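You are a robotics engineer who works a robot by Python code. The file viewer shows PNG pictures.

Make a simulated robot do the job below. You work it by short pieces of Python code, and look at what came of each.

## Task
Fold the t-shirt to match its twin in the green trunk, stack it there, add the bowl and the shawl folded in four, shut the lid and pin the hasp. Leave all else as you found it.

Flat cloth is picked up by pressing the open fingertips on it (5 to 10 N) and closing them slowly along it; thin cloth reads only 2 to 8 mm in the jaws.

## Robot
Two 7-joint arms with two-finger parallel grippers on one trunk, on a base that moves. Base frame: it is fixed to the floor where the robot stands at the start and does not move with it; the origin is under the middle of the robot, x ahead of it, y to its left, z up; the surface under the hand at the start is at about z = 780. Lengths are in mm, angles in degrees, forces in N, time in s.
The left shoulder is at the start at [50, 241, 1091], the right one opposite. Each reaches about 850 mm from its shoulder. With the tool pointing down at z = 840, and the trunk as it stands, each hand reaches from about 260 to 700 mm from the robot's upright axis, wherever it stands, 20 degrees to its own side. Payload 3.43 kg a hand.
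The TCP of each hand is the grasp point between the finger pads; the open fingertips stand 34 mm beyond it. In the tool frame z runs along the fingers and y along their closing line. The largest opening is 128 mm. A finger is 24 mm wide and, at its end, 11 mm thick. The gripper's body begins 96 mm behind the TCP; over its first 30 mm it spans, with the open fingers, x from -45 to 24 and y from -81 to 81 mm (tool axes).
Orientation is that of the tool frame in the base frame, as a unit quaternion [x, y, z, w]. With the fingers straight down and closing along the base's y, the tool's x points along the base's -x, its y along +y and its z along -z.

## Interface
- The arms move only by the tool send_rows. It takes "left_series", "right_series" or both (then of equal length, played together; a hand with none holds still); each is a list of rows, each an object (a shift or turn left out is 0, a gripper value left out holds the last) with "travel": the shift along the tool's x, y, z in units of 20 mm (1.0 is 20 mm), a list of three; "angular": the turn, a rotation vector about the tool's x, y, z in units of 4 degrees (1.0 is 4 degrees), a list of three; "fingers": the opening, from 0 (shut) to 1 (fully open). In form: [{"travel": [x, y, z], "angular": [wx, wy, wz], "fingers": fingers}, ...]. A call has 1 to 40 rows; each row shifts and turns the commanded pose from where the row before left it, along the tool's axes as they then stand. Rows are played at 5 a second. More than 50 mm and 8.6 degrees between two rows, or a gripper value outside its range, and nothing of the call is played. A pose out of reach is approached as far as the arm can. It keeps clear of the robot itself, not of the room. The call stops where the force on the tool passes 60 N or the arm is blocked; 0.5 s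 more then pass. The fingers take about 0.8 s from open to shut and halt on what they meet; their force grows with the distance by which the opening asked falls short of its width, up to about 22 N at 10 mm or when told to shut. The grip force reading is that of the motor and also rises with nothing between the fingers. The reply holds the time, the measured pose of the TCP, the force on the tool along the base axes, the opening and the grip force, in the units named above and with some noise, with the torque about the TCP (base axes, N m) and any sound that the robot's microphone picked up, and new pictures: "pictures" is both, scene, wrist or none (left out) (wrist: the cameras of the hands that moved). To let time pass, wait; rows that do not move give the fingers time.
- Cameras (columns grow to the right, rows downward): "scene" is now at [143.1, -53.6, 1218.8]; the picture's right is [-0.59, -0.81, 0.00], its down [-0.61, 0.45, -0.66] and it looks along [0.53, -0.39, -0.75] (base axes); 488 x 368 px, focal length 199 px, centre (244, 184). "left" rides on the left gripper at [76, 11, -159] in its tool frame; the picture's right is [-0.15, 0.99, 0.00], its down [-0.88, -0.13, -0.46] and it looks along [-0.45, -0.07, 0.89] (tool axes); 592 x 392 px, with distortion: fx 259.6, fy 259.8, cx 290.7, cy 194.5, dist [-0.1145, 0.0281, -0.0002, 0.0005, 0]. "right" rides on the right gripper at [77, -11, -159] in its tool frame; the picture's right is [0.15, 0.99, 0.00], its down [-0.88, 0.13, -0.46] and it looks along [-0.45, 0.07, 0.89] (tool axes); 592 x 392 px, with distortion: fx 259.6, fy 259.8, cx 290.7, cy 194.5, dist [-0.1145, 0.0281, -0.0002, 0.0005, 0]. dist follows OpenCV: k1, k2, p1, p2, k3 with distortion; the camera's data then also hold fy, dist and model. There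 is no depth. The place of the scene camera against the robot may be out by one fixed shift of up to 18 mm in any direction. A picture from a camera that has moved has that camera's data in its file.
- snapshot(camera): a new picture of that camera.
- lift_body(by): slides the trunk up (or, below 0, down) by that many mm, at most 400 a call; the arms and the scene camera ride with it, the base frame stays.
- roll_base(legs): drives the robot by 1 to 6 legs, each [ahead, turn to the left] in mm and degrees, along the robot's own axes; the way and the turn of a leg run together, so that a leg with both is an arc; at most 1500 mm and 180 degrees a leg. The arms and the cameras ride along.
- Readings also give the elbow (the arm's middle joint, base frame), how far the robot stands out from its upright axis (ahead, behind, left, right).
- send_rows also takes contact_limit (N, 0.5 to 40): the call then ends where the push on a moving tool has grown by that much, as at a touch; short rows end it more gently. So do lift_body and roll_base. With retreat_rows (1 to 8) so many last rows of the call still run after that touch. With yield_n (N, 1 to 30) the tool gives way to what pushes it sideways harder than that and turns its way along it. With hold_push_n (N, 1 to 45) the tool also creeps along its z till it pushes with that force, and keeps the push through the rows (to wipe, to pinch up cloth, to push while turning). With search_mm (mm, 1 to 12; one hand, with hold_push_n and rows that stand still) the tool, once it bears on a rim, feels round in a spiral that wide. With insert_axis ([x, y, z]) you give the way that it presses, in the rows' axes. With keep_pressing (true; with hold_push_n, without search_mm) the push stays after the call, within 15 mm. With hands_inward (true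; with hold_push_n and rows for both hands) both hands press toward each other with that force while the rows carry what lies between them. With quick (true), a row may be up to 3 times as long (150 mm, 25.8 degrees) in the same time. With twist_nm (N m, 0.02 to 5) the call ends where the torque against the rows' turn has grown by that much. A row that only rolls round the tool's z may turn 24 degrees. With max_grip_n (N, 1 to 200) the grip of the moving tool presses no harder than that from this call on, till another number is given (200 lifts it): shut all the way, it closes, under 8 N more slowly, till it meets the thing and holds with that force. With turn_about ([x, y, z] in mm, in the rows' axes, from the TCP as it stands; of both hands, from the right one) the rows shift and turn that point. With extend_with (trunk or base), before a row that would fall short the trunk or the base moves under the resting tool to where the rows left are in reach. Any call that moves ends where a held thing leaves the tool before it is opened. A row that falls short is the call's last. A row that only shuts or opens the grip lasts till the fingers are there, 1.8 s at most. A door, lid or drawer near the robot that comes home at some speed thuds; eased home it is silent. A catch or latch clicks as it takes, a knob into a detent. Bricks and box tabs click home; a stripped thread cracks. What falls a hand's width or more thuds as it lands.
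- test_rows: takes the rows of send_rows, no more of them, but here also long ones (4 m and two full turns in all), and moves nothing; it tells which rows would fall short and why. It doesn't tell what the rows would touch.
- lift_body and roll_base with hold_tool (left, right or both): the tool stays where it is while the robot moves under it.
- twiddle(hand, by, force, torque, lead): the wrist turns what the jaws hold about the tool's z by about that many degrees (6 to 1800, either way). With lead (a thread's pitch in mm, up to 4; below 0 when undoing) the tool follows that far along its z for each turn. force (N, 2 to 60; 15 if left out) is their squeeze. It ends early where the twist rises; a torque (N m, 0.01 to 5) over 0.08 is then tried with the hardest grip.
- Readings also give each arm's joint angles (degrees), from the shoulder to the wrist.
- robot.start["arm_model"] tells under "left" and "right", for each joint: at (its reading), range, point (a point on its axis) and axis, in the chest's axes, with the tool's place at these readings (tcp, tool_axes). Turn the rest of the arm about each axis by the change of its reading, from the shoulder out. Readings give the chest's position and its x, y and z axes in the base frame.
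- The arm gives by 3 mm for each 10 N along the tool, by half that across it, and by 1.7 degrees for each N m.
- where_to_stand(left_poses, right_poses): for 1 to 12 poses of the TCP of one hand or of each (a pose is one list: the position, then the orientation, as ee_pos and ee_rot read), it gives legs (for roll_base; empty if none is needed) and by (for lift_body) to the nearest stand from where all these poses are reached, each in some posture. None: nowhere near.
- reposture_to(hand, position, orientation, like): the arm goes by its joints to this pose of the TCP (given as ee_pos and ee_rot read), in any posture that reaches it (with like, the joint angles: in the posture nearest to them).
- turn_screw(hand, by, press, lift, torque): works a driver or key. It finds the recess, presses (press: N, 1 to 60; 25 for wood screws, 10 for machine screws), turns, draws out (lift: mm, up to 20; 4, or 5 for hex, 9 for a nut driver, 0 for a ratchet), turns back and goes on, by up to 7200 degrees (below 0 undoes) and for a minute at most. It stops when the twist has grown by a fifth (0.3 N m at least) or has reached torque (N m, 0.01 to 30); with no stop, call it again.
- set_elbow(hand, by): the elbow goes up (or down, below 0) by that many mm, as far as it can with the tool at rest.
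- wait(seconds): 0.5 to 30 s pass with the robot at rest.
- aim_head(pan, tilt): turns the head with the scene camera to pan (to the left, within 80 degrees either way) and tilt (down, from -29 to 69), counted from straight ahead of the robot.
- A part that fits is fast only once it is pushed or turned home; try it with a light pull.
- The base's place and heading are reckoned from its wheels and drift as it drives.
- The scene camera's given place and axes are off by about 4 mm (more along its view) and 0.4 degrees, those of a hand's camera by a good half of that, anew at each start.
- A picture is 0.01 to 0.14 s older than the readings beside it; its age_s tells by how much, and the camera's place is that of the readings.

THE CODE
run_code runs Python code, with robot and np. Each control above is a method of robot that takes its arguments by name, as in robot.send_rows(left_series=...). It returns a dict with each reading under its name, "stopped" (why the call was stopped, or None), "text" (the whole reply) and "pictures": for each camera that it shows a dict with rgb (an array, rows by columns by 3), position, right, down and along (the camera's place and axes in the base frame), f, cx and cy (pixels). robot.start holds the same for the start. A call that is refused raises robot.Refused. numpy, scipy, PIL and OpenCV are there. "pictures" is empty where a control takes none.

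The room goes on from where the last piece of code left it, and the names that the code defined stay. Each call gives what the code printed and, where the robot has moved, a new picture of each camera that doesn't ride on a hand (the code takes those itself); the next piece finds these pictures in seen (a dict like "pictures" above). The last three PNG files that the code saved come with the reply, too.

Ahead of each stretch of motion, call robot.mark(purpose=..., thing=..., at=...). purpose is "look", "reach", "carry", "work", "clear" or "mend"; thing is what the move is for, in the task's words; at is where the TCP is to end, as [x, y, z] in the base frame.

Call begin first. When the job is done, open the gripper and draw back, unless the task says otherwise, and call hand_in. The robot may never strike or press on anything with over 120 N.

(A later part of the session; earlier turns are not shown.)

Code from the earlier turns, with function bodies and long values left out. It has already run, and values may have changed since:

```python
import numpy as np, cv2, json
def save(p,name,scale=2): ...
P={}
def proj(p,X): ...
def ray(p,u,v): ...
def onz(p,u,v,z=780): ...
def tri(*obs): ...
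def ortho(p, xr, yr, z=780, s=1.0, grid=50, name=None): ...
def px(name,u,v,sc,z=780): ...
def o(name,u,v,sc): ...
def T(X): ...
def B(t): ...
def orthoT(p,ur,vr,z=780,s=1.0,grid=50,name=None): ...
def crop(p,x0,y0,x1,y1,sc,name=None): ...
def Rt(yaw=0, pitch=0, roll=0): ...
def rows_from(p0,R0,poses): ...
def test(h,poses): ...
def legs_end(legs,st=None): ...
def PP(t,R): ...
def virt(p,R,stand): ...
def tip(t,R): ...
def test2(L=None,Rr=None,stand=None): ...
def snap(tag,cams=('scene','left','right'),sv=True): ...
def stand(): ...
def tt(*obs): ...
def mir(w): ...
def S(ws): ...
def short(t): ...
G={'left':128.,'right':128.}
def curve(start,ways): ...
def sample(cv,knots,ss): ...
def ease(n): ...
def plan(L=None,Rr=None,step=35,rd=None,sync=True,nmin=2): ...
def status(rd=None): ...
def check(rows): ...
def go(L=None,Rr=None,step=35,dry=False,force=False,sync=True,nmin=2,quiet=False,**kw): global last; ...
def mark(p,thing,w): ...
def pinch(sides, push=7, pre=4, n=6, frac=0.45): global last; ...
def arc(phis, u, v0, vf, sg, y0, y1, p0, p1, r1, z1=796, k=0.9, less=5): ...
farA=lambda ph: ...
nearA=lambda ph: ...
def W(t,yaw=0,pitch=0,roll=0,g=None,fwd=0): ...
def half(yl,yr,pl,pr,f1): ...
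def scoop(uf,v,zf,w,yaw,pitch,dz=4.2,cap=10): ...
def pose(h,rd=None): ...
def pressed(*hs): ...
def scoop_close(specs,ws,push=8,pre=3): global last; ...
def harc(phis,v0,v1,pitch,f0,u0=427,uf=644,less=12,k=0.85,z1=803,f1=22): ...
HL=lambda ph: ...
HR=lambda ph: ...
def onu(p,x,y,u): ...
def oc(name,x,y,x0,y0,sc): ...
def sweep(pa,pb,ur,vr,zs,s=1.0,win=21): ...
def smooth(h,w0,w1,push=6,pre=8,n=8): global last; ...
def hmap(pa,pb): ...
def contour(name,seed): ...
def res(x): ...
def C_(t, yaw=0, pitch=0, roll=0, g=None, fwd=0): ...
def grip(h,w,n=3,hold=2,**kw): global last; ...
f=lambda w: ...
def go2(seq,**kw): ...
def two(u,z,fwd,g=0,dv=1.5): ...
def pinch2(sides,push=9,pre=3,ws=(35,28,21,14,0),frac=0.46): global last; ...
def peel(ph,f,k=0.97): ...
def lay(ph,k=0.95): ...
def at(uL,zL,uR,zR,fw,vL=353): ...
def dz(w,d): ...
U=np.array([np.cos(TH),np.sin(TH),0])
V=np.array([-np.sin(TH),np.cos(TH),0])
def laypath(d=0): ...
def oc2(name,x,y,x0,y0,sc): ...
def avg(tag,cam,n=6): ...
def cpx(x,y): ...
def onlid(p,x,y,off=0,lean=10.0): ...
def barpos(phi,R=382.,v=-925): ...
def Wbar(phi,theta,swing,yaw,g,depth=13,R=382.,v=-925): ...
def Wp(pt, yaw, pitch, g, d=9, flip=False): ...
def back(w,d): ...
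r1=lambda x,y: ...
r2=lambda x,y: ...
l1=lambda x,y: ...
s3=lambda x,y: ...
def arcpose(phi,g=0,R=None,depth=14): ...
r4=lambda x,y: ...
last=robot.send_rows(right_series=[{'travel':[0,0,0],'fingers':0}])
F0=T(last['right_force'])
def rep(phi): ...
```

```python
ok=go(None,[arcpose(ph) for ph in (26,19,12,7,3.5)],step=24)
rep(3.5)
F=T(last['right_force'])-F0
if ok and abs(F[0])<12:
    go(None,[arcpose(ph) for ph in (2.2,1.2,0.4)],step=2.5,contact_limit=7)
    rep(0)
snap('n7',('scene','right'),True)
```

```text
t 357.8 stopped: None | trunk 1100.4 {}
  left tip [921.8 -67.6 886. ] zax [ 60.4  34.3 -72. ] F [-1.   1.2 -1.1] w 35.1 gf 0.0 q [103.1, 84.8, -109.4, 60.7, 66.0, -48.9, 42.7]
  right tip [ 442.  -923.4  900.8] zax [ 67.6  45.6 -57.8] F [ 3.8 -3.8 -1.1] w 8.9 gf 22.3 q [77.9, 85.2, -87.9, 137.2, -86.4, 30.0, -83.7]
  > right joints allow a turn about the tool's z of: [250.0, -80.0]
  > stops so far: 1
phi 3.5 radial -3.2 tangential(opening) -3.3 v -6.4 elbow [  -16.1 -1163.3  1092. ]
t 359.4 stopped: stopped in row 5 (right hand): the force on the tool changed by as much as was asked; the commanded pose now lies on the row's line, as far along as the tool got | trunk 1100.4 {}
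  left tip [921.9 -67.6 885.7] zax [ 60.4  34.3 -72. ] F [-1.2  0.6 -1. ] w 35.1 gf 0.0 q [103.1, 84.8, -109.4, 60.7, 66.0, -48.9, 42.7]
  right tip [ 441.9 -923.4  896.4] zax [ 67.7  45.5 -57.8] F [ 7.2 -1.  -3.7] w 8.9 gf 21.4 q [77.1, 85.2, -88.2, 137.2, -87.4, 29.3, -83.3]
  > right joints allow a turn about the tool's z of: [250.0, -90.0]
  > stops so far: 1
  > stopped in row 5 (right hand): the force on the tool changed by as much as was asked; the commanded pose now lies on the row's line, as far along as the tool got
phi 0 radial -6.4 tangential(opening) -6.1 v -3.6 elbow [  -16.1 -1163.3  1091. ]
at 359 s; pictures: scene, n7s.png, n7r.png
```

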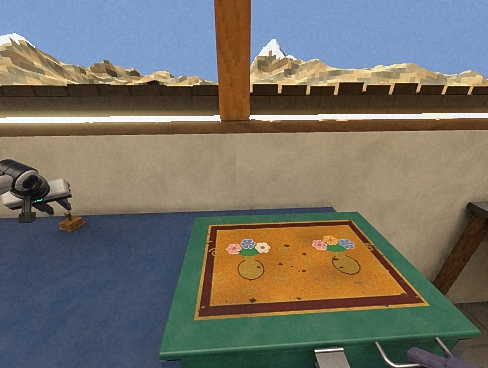

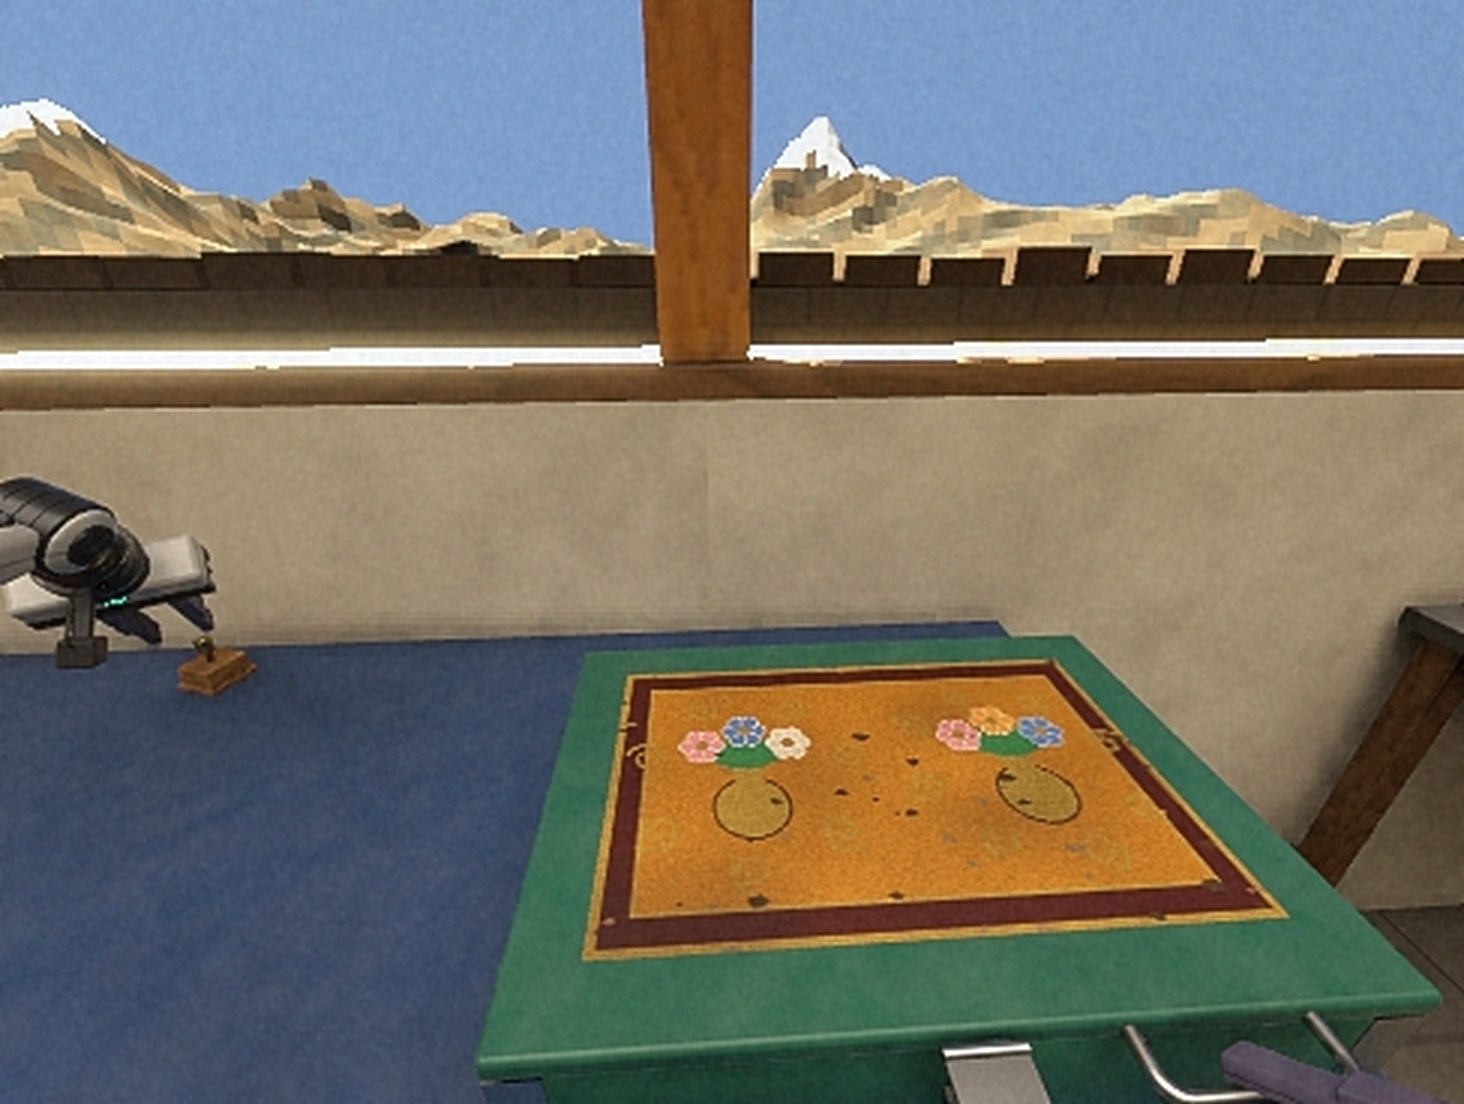

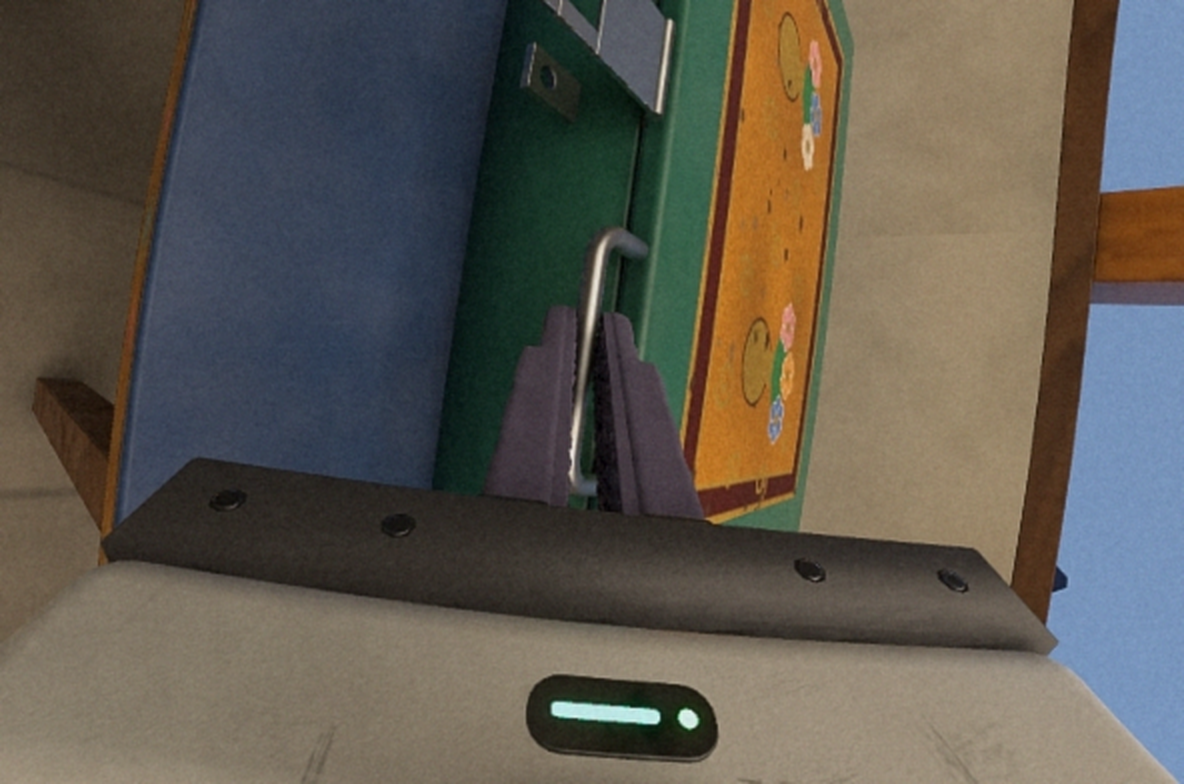

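```python
p=avg('n7','right',4); crop(p,250,0,370,170,7,'n7rc.png')
ps=avg('n7','scene',4); crop(ps,150,325,250,368,10,'n7sc.png')
print(last['text'])
print('staple',T(px('n7r',547,77,2,853.1)))
for u in (462,468): print('gap line',onu(*o('n7r',633,180,2),u))
for v in (-879.5,): 
    o_,d=ray(p,*o('n7r',604,243,2)[1:]); print('bar corner',T(o_+d*(v-2-o_@V)/(d@V)))
    o_,d=ray(p,*o('n7r',640,249,2)[1:]); print('leg root',T(o_+d*(v-o_@V)/(d@V)))
o_,d=ray(p,*o('n7r',657,112,2)[1:]); print('knuckle R',T(o_+d*(-822.5-o_@V)/(d@V)))
```

```text
clock: 359.4
left_ee_pos: [866.7, -259.9, 910.2]
left_ee_rot: [-0.146, 0.916, 0.058, 0.37]
left_force: [-1.1, 0.8, -1.0]
left_ft_torque: [0.11, -0.24, 0.0]
left_width: 35.1
left_grasp_force: 0.0
left_joint angles: [103.1, 84.8, -109.4, 60.7, 66.0, -48.9, 42.7]
left_elbow: [414.0, -264.0, 1105.0]
right_ee_pos: [220.3, -1004.2, 916.1]
right_ee_rot: [0.62, 0.636, 0.421, 0.183]
right_force: [6.9, -2.4, -3.7]
right_ft_torque: [0.33, 0.38, 0.43]
right_width: 8.9
right_grasp_force: 21.4
right_joint angles: [77.1, 85.2, -88.2, 137.2, -87.4, 29.3, -83.3]
right_elbow: [-251.0, -1136.0, 1091.0]
right joints allow a turn about the tool's z of: [250.0, -90.0]
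trunk travel left (down, up): [-272.0, 129.0]
robot x, y, heading: [7.1, -639.4, -37.1]
stands out: [500.0, 280.0, 870.0, 610.0]
chest position: [5.9, -642.0, 1100.4]
chest axes: [[0.7966, -0.6046, -0.0007], [0.6046, 0.7966, 0.0], [0.0006, -0.0004, 1.0]]
head pan, tilt: [22.0, 26.1]
stops so far: 1
stopped in row 5 (right hand): the force on the tool changed by as much as was asked; the commanded pose now lies on the row's line, as far along as the tool got
staple [ 443.2 -799.1  853.1]
gap line [ 462.  -848.4  896.5]
gap line [ 468.  -845.3  892.5]
bar corner [ 447.6 -881.5  896.1]
leg root [ 463.7 -879.5  903.7]
knuckle R [ 455.4 -822.5  908.5]
at 359 s; pictures: n7rc.png, n7sc.png
```

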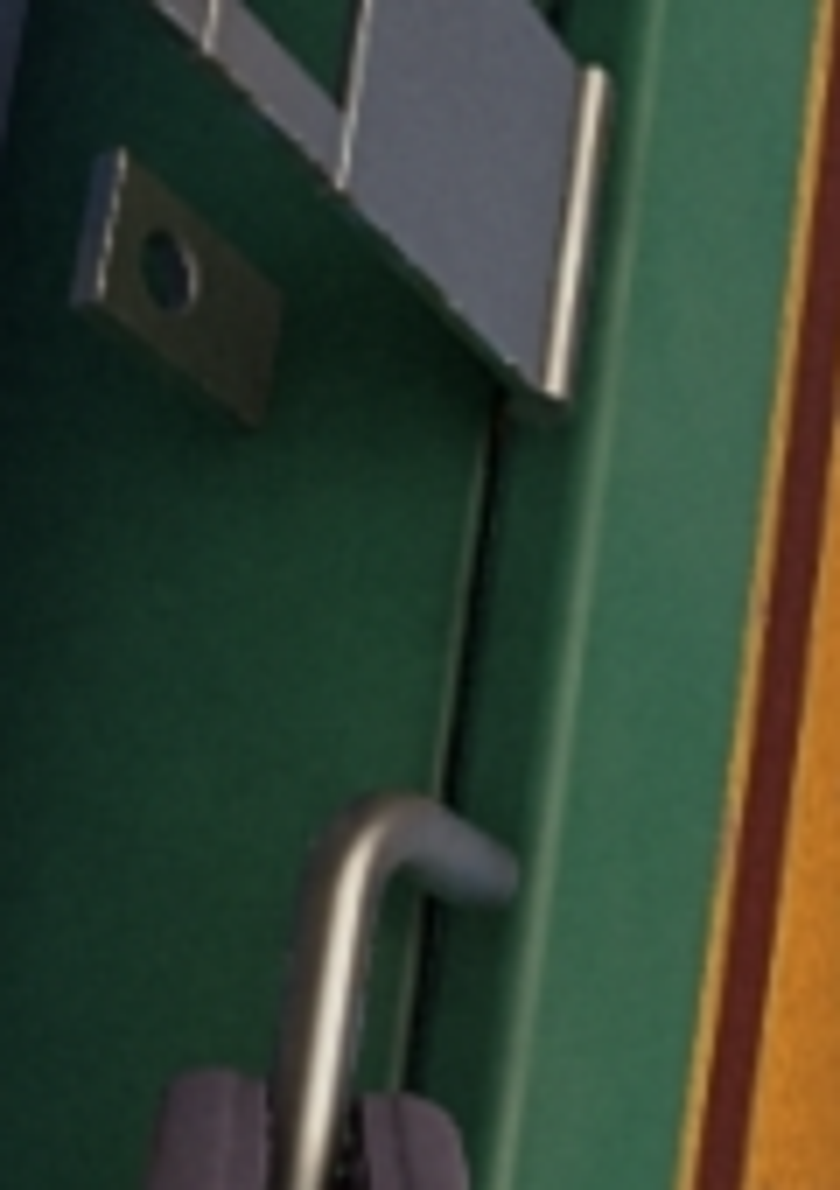

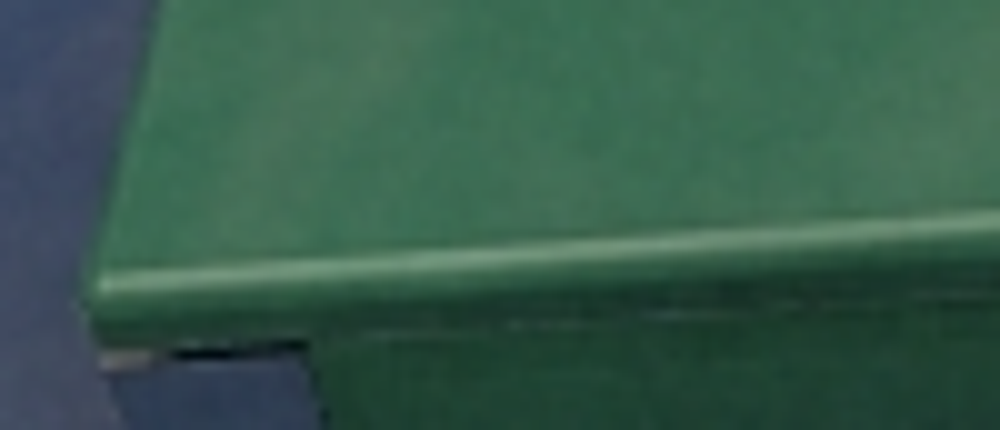

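```python
def shift(h,d,n,g=None,hold=0,**kw):
    global last
    p0,R0=pose(h); dd=R0.inv().apply(B(d))/n/20
    gg=G[h] if g is None else g
    rows=[{'travel':list(dd),'fingers':gg/128} for _ in range(n)]+[{'travel':[0,0,0],'fingers':gg/128}]*hold
    last=robot.send_rows(**{h+'_series':rows},**kw); G[h]=float(gg); status()
shift('right',[0.7,0,-6],4,hold=2)
p=avg('n8','right',3); crop(p,250,0,370,170,7,'n8rc.png')
```

```text
t 360.6 stopped: None | trunk 1100.5 {}
  left tip [921.3 -67.5 886. ] zax [ 60.4  34.3 -72. ] F [-1.1  0.7 -0.6] w 35.1 gf 0.0 q [103.1, 84.8, -109.4, 60.7, 66.0, -48.9, 42.7]
  right tip [ 442.  -923.5  895.1] zax [ 68.3  45.3 -57.2] F [ 0.9 -2.4  4.7] w 8.9 gf 22.5 q [76.6, 85.3, -88.4, 137.1, -87.7, 28.5, -83.8]
  > right joints allow a turn about the tool's z of: [250.0, -90.0]
  > stops so far: 1
at 361 s; pictures: scene, n8rc.png
```

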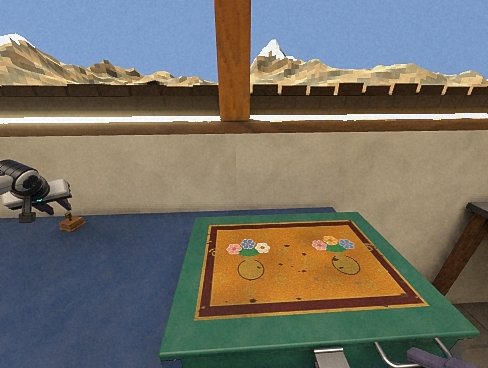

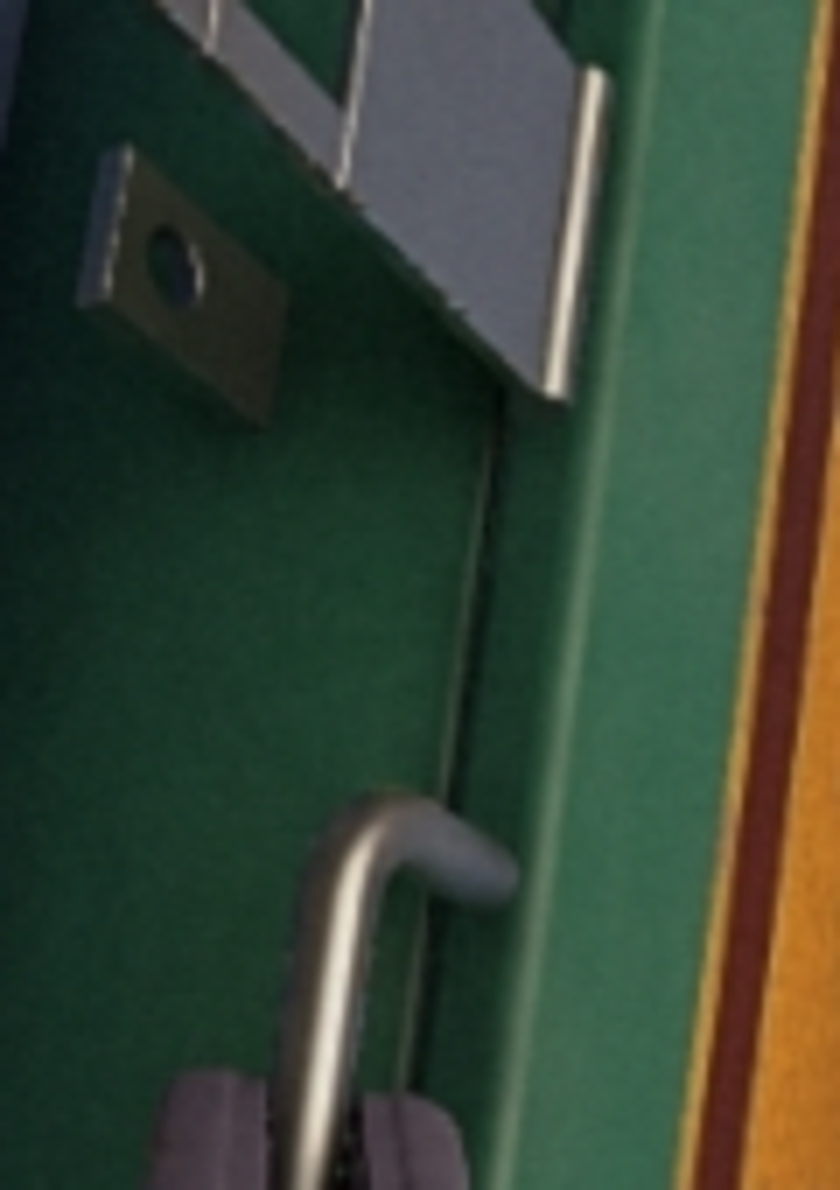

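```python
pressed('right')
p0,R0=pose('right'); cur=(p0+np.array([0,0,1.5]),R0,20)
hov=W([416,-806,946],-90,0,35,0,33)
Rw=[back(cur,2),back((cur[0],cur[1],22),38),W([405,-890,950],-90,0,32,10,40),hov]
print(go(None,Rw,step=22,dry=True))
mark('clear','lid',Rw[1])
last=robot.send_rows(right_series=[{'travel':[0,0,0],'fingers':21/128}]); G['right']=21.
mark('reach','hasp',hov)
go(None,Rw[1:],step=22)
last=robot.aim_head(pan=4,tilt=56)
for c in ('scene','right'):
    p=avg('p0',c,4); save(p,f'p0{c[0]}.png',3 if c=='scene' else 2)
```

```text
dry 11 rows: every row is in reach
False
t 364.9 stopped: None | trunk 1101.2 {}
  left tip [921.7 -67.5 885.8] zax [ 60.4  34.3 -72. ] F [-0.4  0.6 -1.5] w 35.1 gf 0.1 q [103.0, 84.7, -109.5, 60.7, 66.0, -48.8, 42.8]
  right tip [ 417.2 -805.2  942.9] zax [ 44.6  57.1 -68.9] F [ 2.2 -1.2  0.4] w 0.0 gf 17.4 q [87.9, 65.4, -80.6, 141.1, -83.0, 49.0, -50.8]
  > right joints allow a turn about the tool's z of: [220.0, -120.0]
  > stops so far: 1
at 366 s; pictures: scene, p0s.png, p0r.png
```

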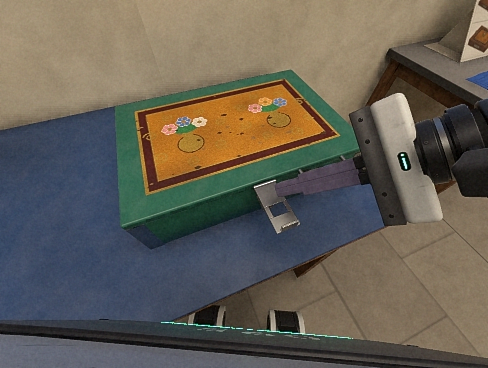

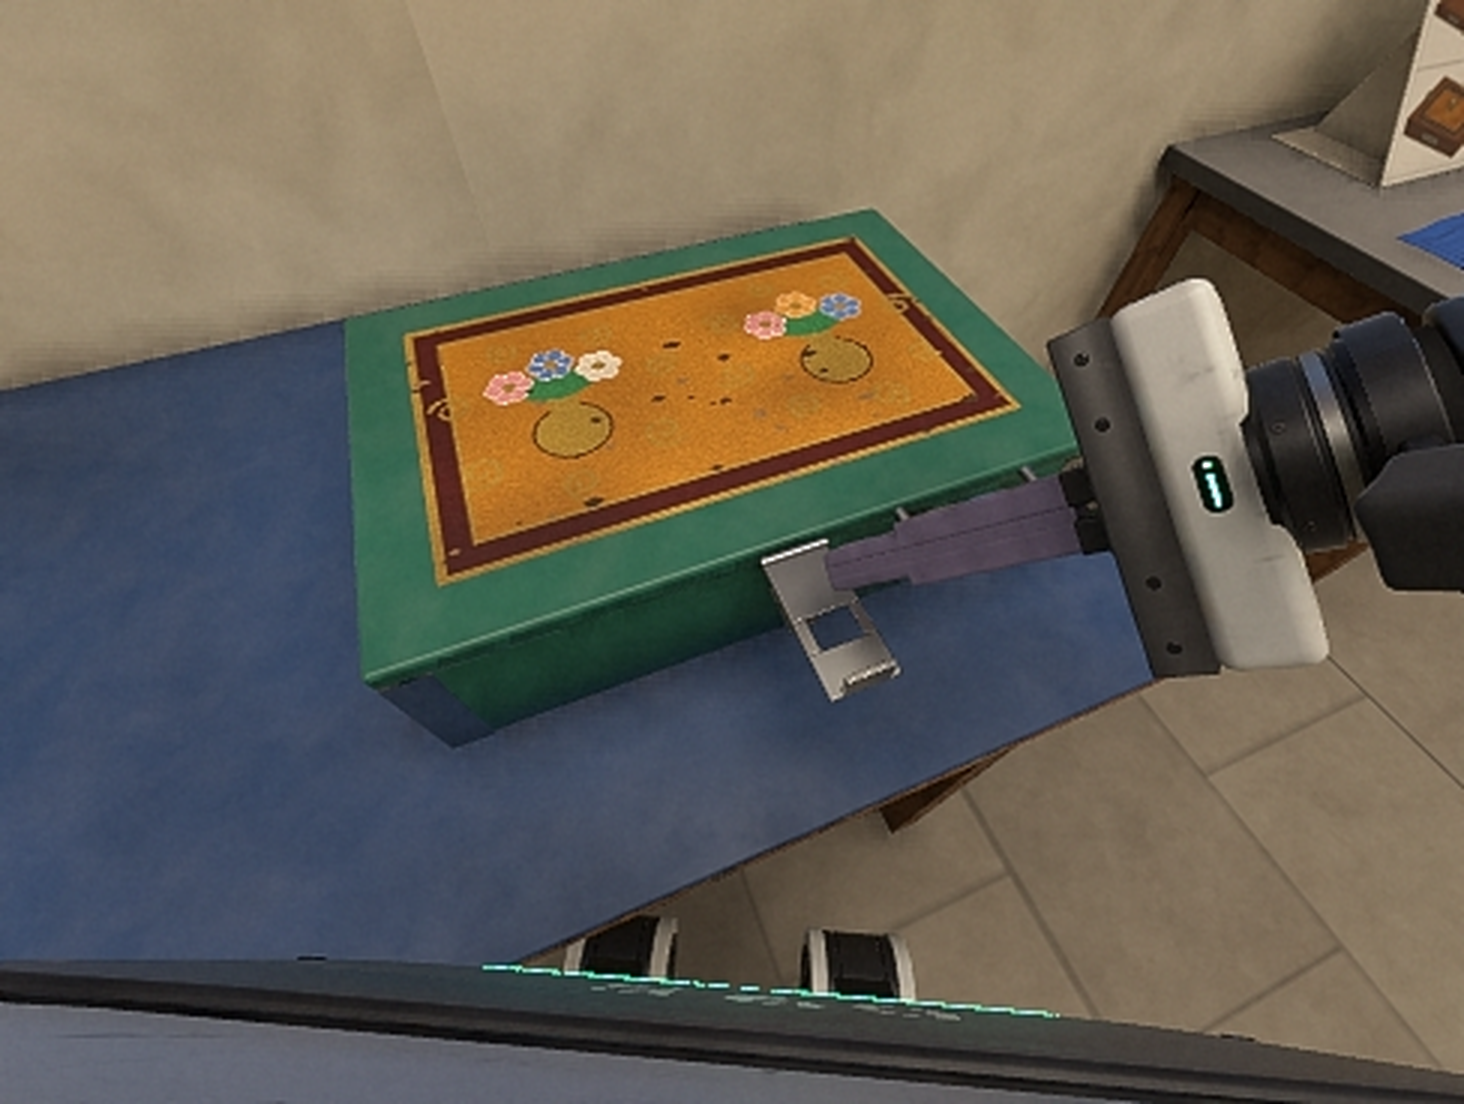

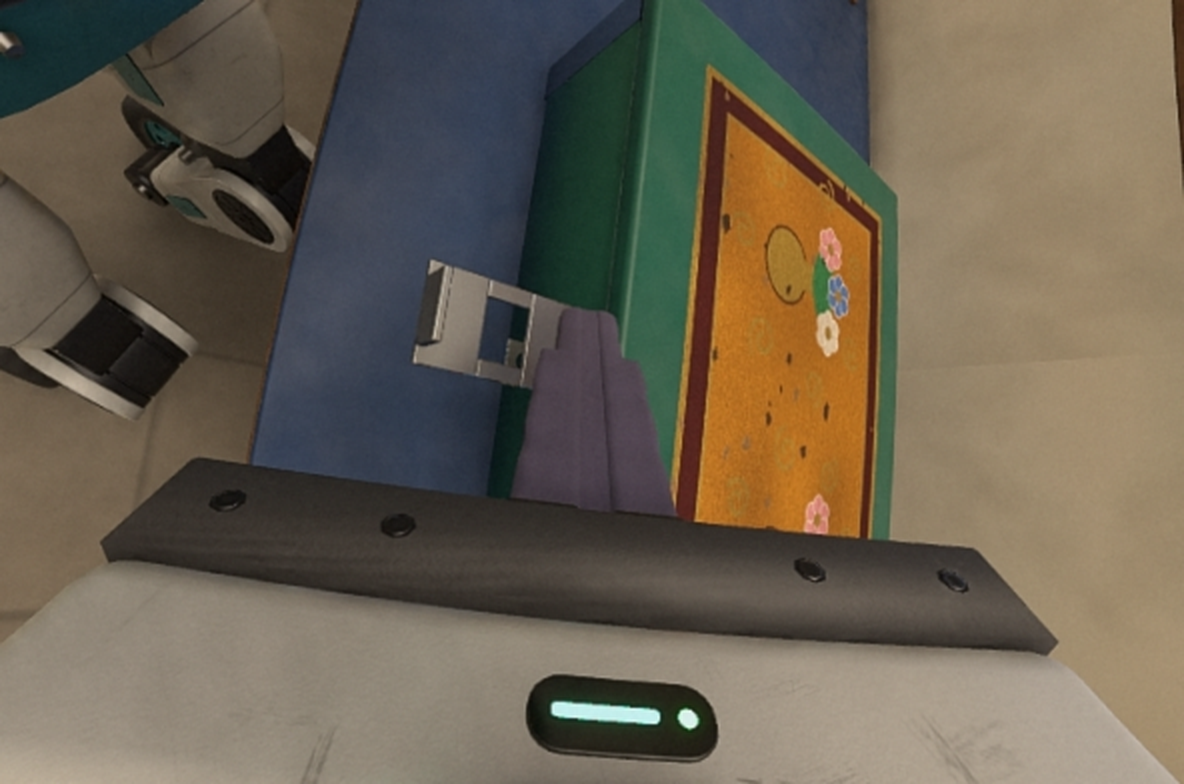

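```python
def onv(p,x,y,v):
    o_,d=ray(p,x,y); return T(o_+d*(v-o_@V)/(d@V))
print('end L',tt(o('p0r',431,260,2),o('p0s',832,702,3)),'end R',tt(o('p0r',413,363,2),o('p0s',900,673,3)))
print('win outer R',tt(o('p0r',474,377,2),o('p0s',879,632,3)),'win outer L',tt(o('p0r',489,279,2),o('p0s',808,656,3)))
print('win inner L',tt(o('p0r',533,294,2),o('p0s',793,622,3)))
print('knuckle R',tt(o('p0s',827,542,3),oc2('n8r',557,398,250,0,7)),'knuckle L',tt(o('p0s',763,562,3),oc2('n8r',598,70,250,0,7)))
print('by v: end L',onv(*o('p0r',431,260,2),-780),'end R',onv(*o('p0r',413,363,2),-822))
print('knuckle by v',onv(*oc2('n8r',557,398,250,0,7),-822.5),onv(*oc2('n8r',598,70,250,0,7),-779.5))
print('tab top',onv(*o('p0r',424,270,2),-786),onv(*o('p0r',416,343,2),-816))
print('staple',T(px('p0r',521,360,2,853.1)), tt(o('p0r',521,360,2),oc2('n8r',176,265,250,0,7)))
crop(P['p0r'],195,120,295,205,11,'p0rc.png'); crop(P['p0s'],240,165,320,245,11,'p0sc.png')
```

```text
end L (array([ 361.5, -779.6,  906.3]), array([0.8, 0.8])) end R (array([ 362.2, -822.5,  905.6]), array([0.3, 0.3]))
win outer R (array([ 388. , -823.3,  907.9]), array([0.4, 0.4])) win outer L (array([ 389.7, -779.2,  905.6]), array([0.2, 0.2]))
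win inner L (array([ 411.7, -779.9,  907.2]), array([0.2, 0.2]))
knuckle R (array([ 455. , -823.5,  908.5]), array([0.1, 0.1])) knuckle L (array([ 455.6, -779.6,  908.5]), array([0.5, 0.5]))
by v: end L [ 361.9 -780.   907.4] end R [ 363.7 -822.   902. ]
knuckle by v [ 456.4 -822.5  907.6] [ 455.1 -779.5  908.3]
tab top [ 358.9 -786.   910.4] [ 359.8 -816.   913.7]
staple [ 440.7 -799.9  853.1] (array([ 439.6, -800.9,  856.5]), array([0.8, 0.8]))
at 366 s; pictures: p0rc.png, p0sc.png
```

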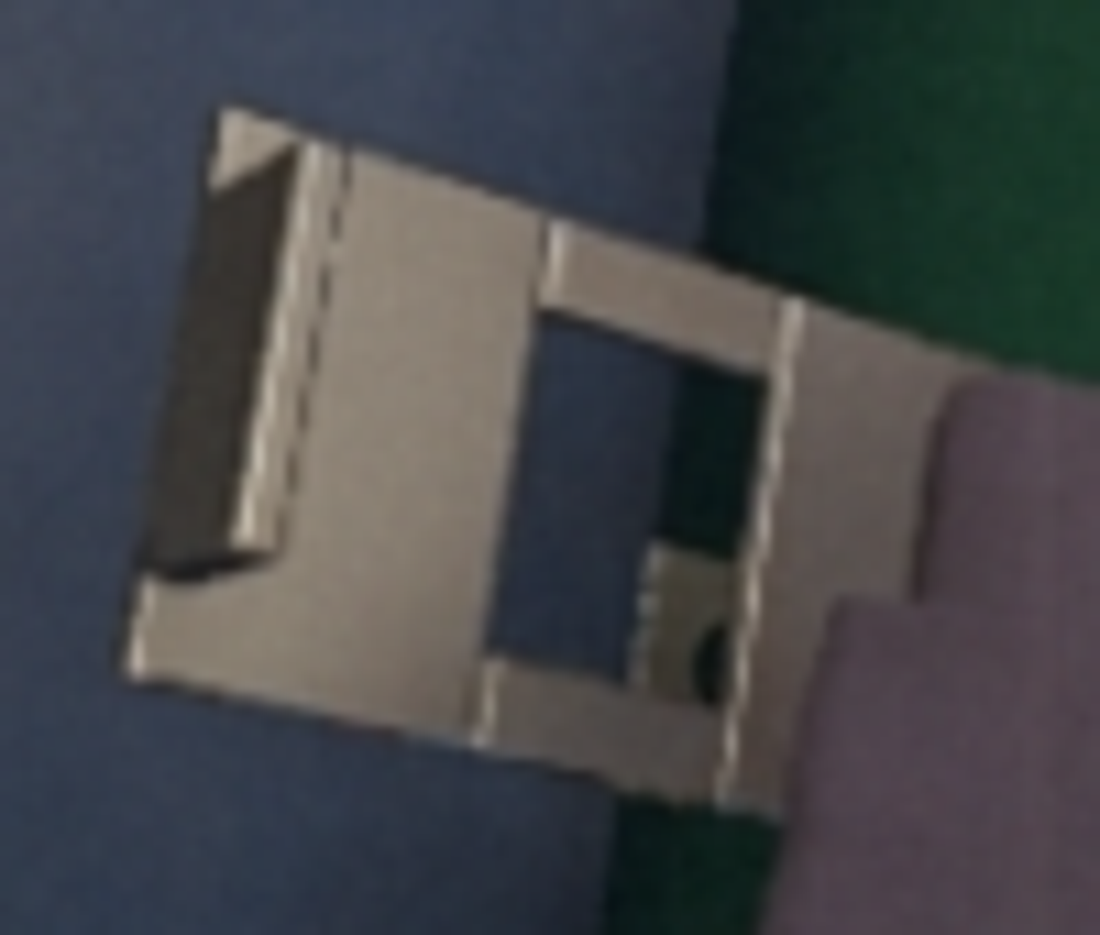

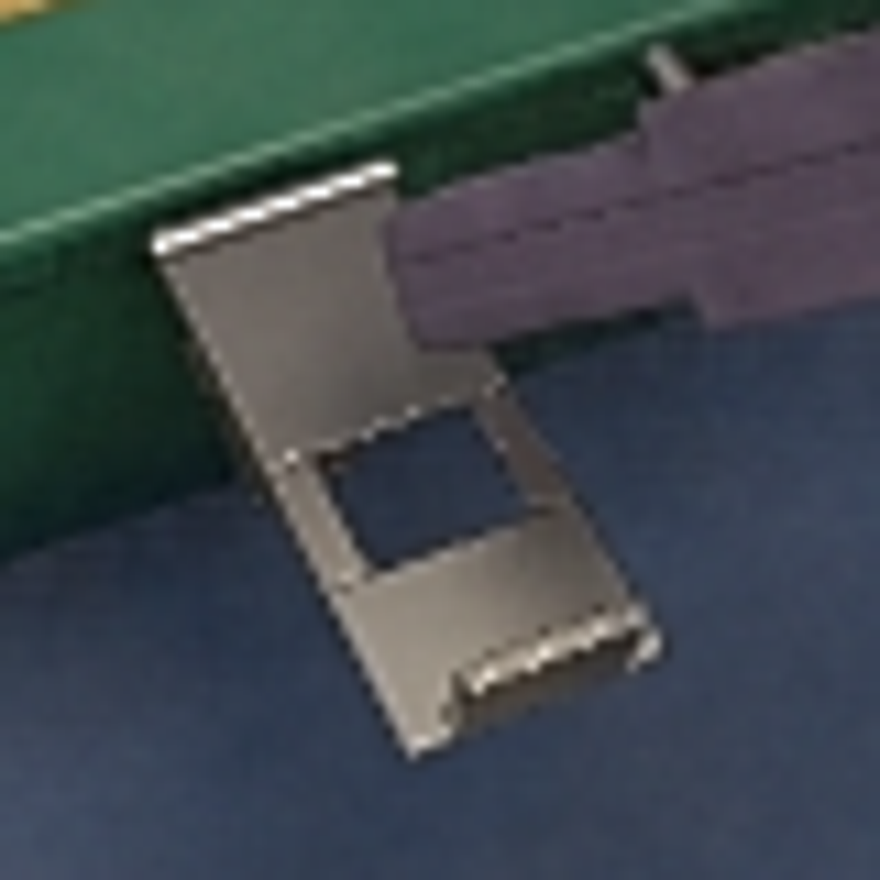

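```python
HH=np.array([457.,905.3])
def hasp_pose(psi,r=30,gap=1.5,th=33,sw=35,v=-796):
    w=W([0,0,0],-90,0,sw,0,th); R=w[1]
    e=np.array([-np.cos(np.radians(psi)),-np.sin(np.radians(psi))]); n=np.array([e[1],-e[0]])
    cs=[R.apply([a,b,0]) for a in (-11,11) for b in (-10,10)]
    sup=min(n@np.array([c@U,c[2]]) for c in cs)
    q=HH+r*e+(gap-sup)*n
    return W([q[0],v,q[1]],-90,0,sw,0,th)
for ps in (0,30,60,90): w=hasp_pose(ps); print(ps,T(w[0]+34*w[1].apply([0,0,1])))
seq=[hasp_pose(ps) for ps in (-8,5,20,35,50,65,78,88)]
mark('work','hasp',seq[-1])
go(None,seq,step=6,contact_limit=12)
for c in ('scene','right'):
    p=avg('p1',c,3); save(p,f'p1{c[0]}.png',3 if c=='scene' else 2)
```

```text
0 [ 427.  -796.   917.5]
30 [ 426.9 -796.   897.5]
60 [ 431.9 -796.   885.2]
90 [ 443.7 -796.   875.3]
t 370.2 stopped: None | trunk 1101.2 {}
  left tip [921.4 -67.5 886. ] zax [ 60.4  34.3 -72. ] F [-0.   1.  -1.6] w 35.1 gf 0.1 q [103.0, 84.8, -109.5, 60.7, 66.0, -48.8, 42.8]
  right tip [ 441.9 -795.6  875.9] zax [ 44.4  57.4 -68.8] F [ 1.1 -1.5  2.5] w 0.0 gf 17.5 q [78.4, 59.7, -86.9, 136.7, -98.0, 42.9, -49.8]
  > right joints allow a turn about the tool's z of: [220.0, -120.0]
  > stops so far: 1
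at 370 s; pictures: scene, p1s.png, p1r.png
```

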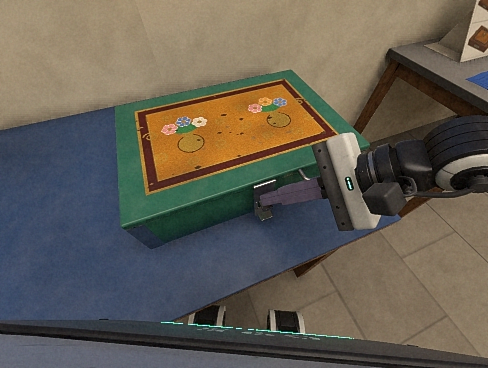

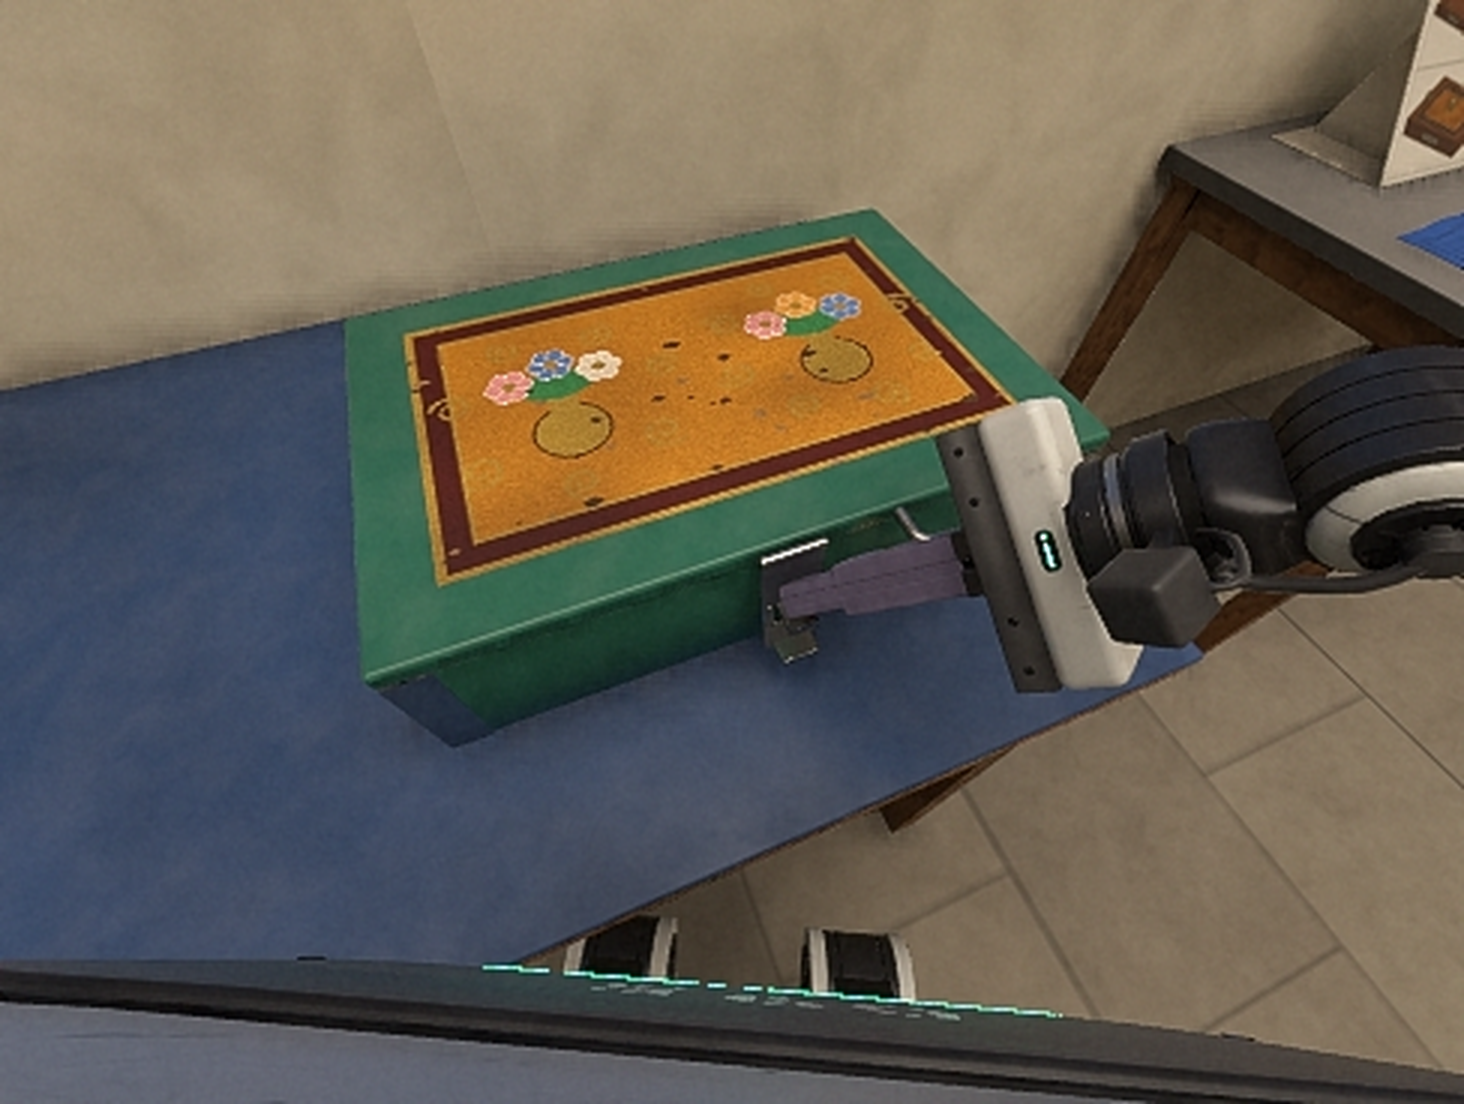

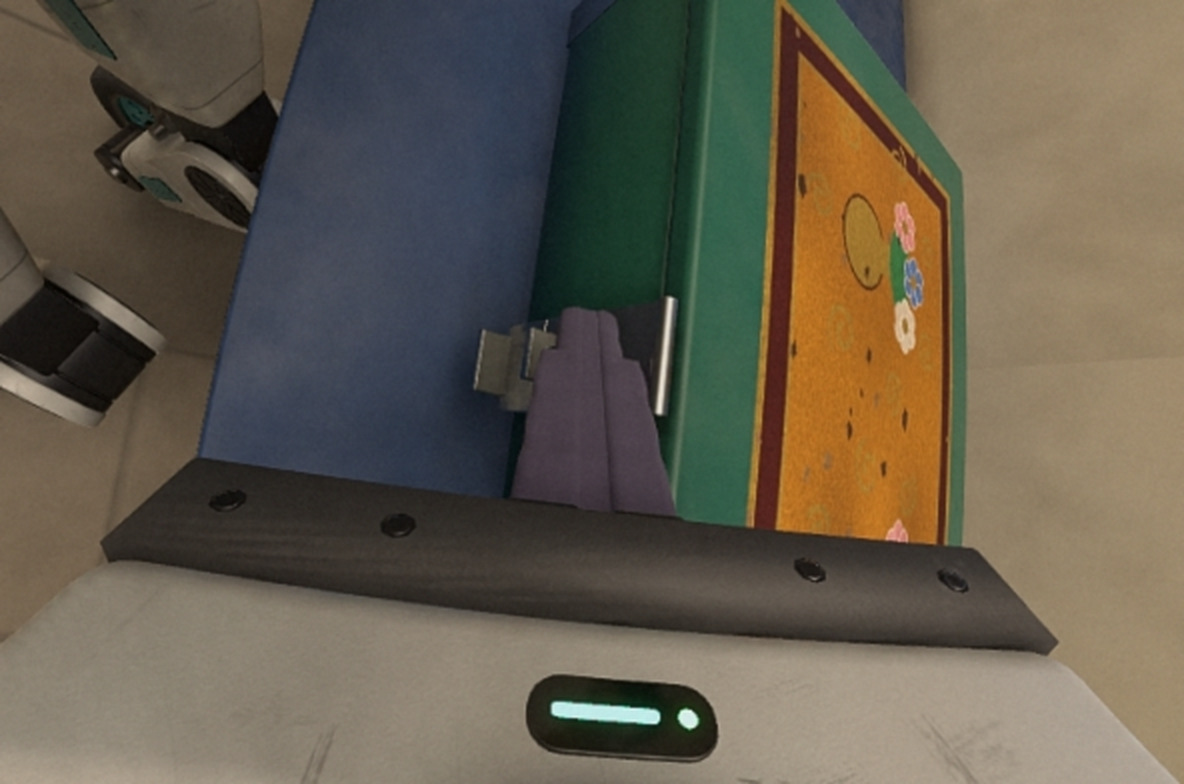

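```python
print('hasp end R before',onv(*o('p1r',501,410,2),-822))
mark('work','hasp',W([449,-796,875],-90,0,35,0,33))
shift('right',[9,0,-0.5],9,contact_limit=6)
p=avg('p2','right',3); crop(p,225,135,355,225,9,'p2rc.png')
```

```text
hasp end R before [ 446.1 -822.   808.1]
t 372.4 stopped: stopped in row 8 (right hand): the force on the tool changed by as much as was asked; the commanded pose now lies on the row's line, as far along as the tool got | trunk 1101.2 {'heard': 'thud'}
  left tip [921.3 -67.5 886.2] zax [ 60.4  34.3 -72. ] F [-1.1  0.4 -1.6] w 35.1 gf 0.2 q [103.0, 84.8, -109.5, 60.7, 66.0, -48.8, 42.7]
  right tip [ 446.1 -795.9  875.4] zax [ 44.2  57.3 -69. ] F [-1.5 -2.5 -1.4] w 0.0 gf 17.5 q [78.4, 58.9, -86.7, 135.7, -97.7, 43.2, -50.0]
  > right joints allow a turn about the tool's z of: [220.0, -120.0]
  > heard: thud
  > stops so far: 1
  > stopped in row 8 (right hand): the force on the tool changed by as much as was asked; the commanded pose now lies on the row's line, as far along as the tool got
at 372 s; pictures: scene, p2rc.png
```

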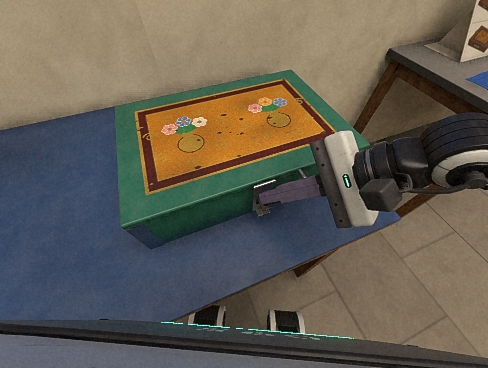

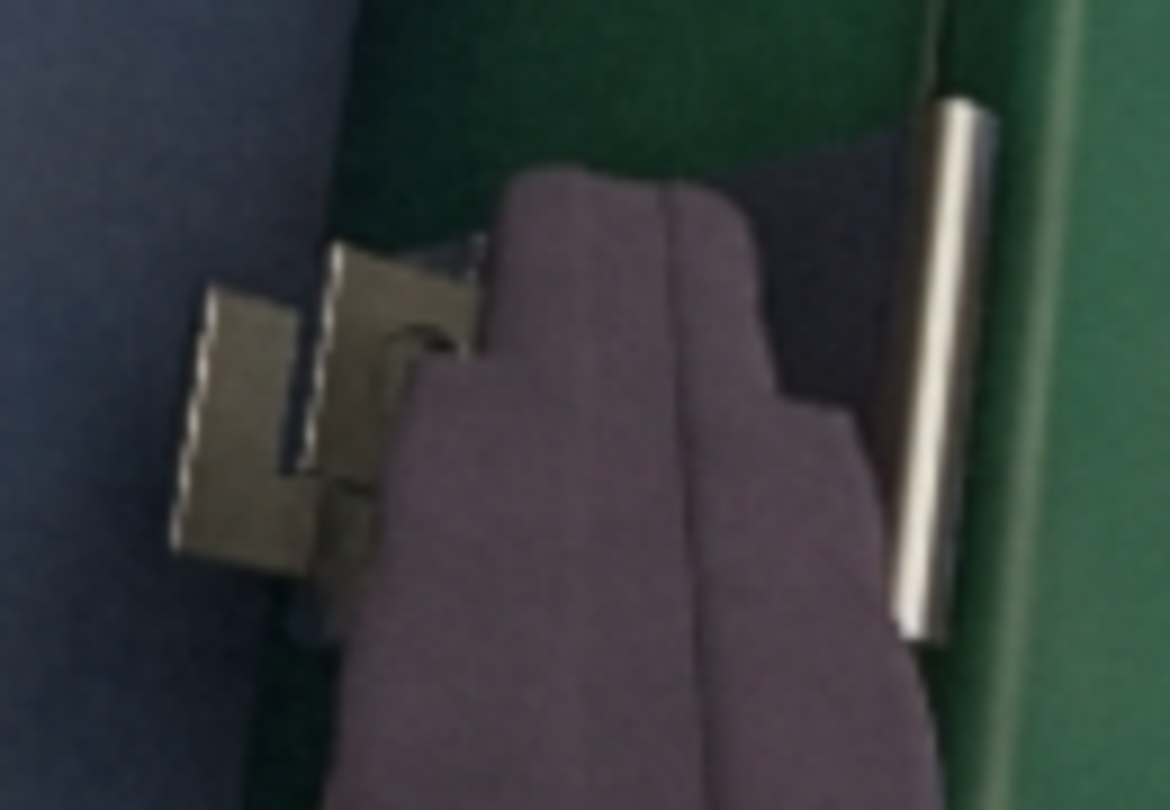

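```python
PIN=np.array([964.5,-42.]); dirh=np.array([np.cos(np.radians(30)),np.sin(np.radians(30))])
def onplane(ob,pt,nrm):
    o_,d=ray(*ob); n=B([nrm[0],nrm[1],0]); return T(o_+d*((B([pt[0],pt[1],0])-o_)@n)/(d@n))
print('head bottom near',onplane(l1(503,683),PIN-8.3*dirh,dirh),'head top near',onplane(l1(517,843),PIN-8.3*dirh,dirh))
gL=Wp([*PIN,828.2],30,43,30,d=4.7)
obs=W([380,-935,858],-90,0,50,40,45)
Rw=[W([420,-812,890],-90,0,37,0,35),W([388,-875,885],-90,0,44,20,40),obs]
Lw=[back(gL,58),back(gL,42),back(gL,28)]
print(short(test2([gL],None)))
mark('reach','pin',gL)
go(Lw,Rw,step=22)
for c in ('scene','left','right'):
    p=avg('p3',c,4)
save(P['p3r'],'p3r.png',2); save(P['p3s'],'p3s.png',3); crop(P['p3l'],235,60,350,185,9,'p3lc.png')
```

```text
head bottom near [956.7 -45.1 823.5] head top near [957.  -45.5 840.7]
OK
t 375.0 stopped: None | trunk 1101.2 {}
  left tip [950.4 -50.2 845.3] zax [ 59.   33.9 -73.3] F [-0.6 -0.1  0.8] w 30.3 gf 0.0 q [91.6, 74.0, -110.0, 40.1, 83.1, -39.5, 31.7]
  right tip [ 380.6 -935.3  857.7] zax [ 45.9  76.5 -45.2] F [ 3.  -0.9  0.6] w 38.5 gf 0.0 q [60.5, 86.4, -83.5, 117.5, -31.8, 47.6, -145.2]
  > left joints allow a turn about the tool's z of: [200.0, -140.0]
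  > right joints allow a turn about the tool's z of: [320.0, -20.0]
  > stops so far: 1
at 375 s; pictures: scene, p3r.png, p3s.png, p3lc.png
```

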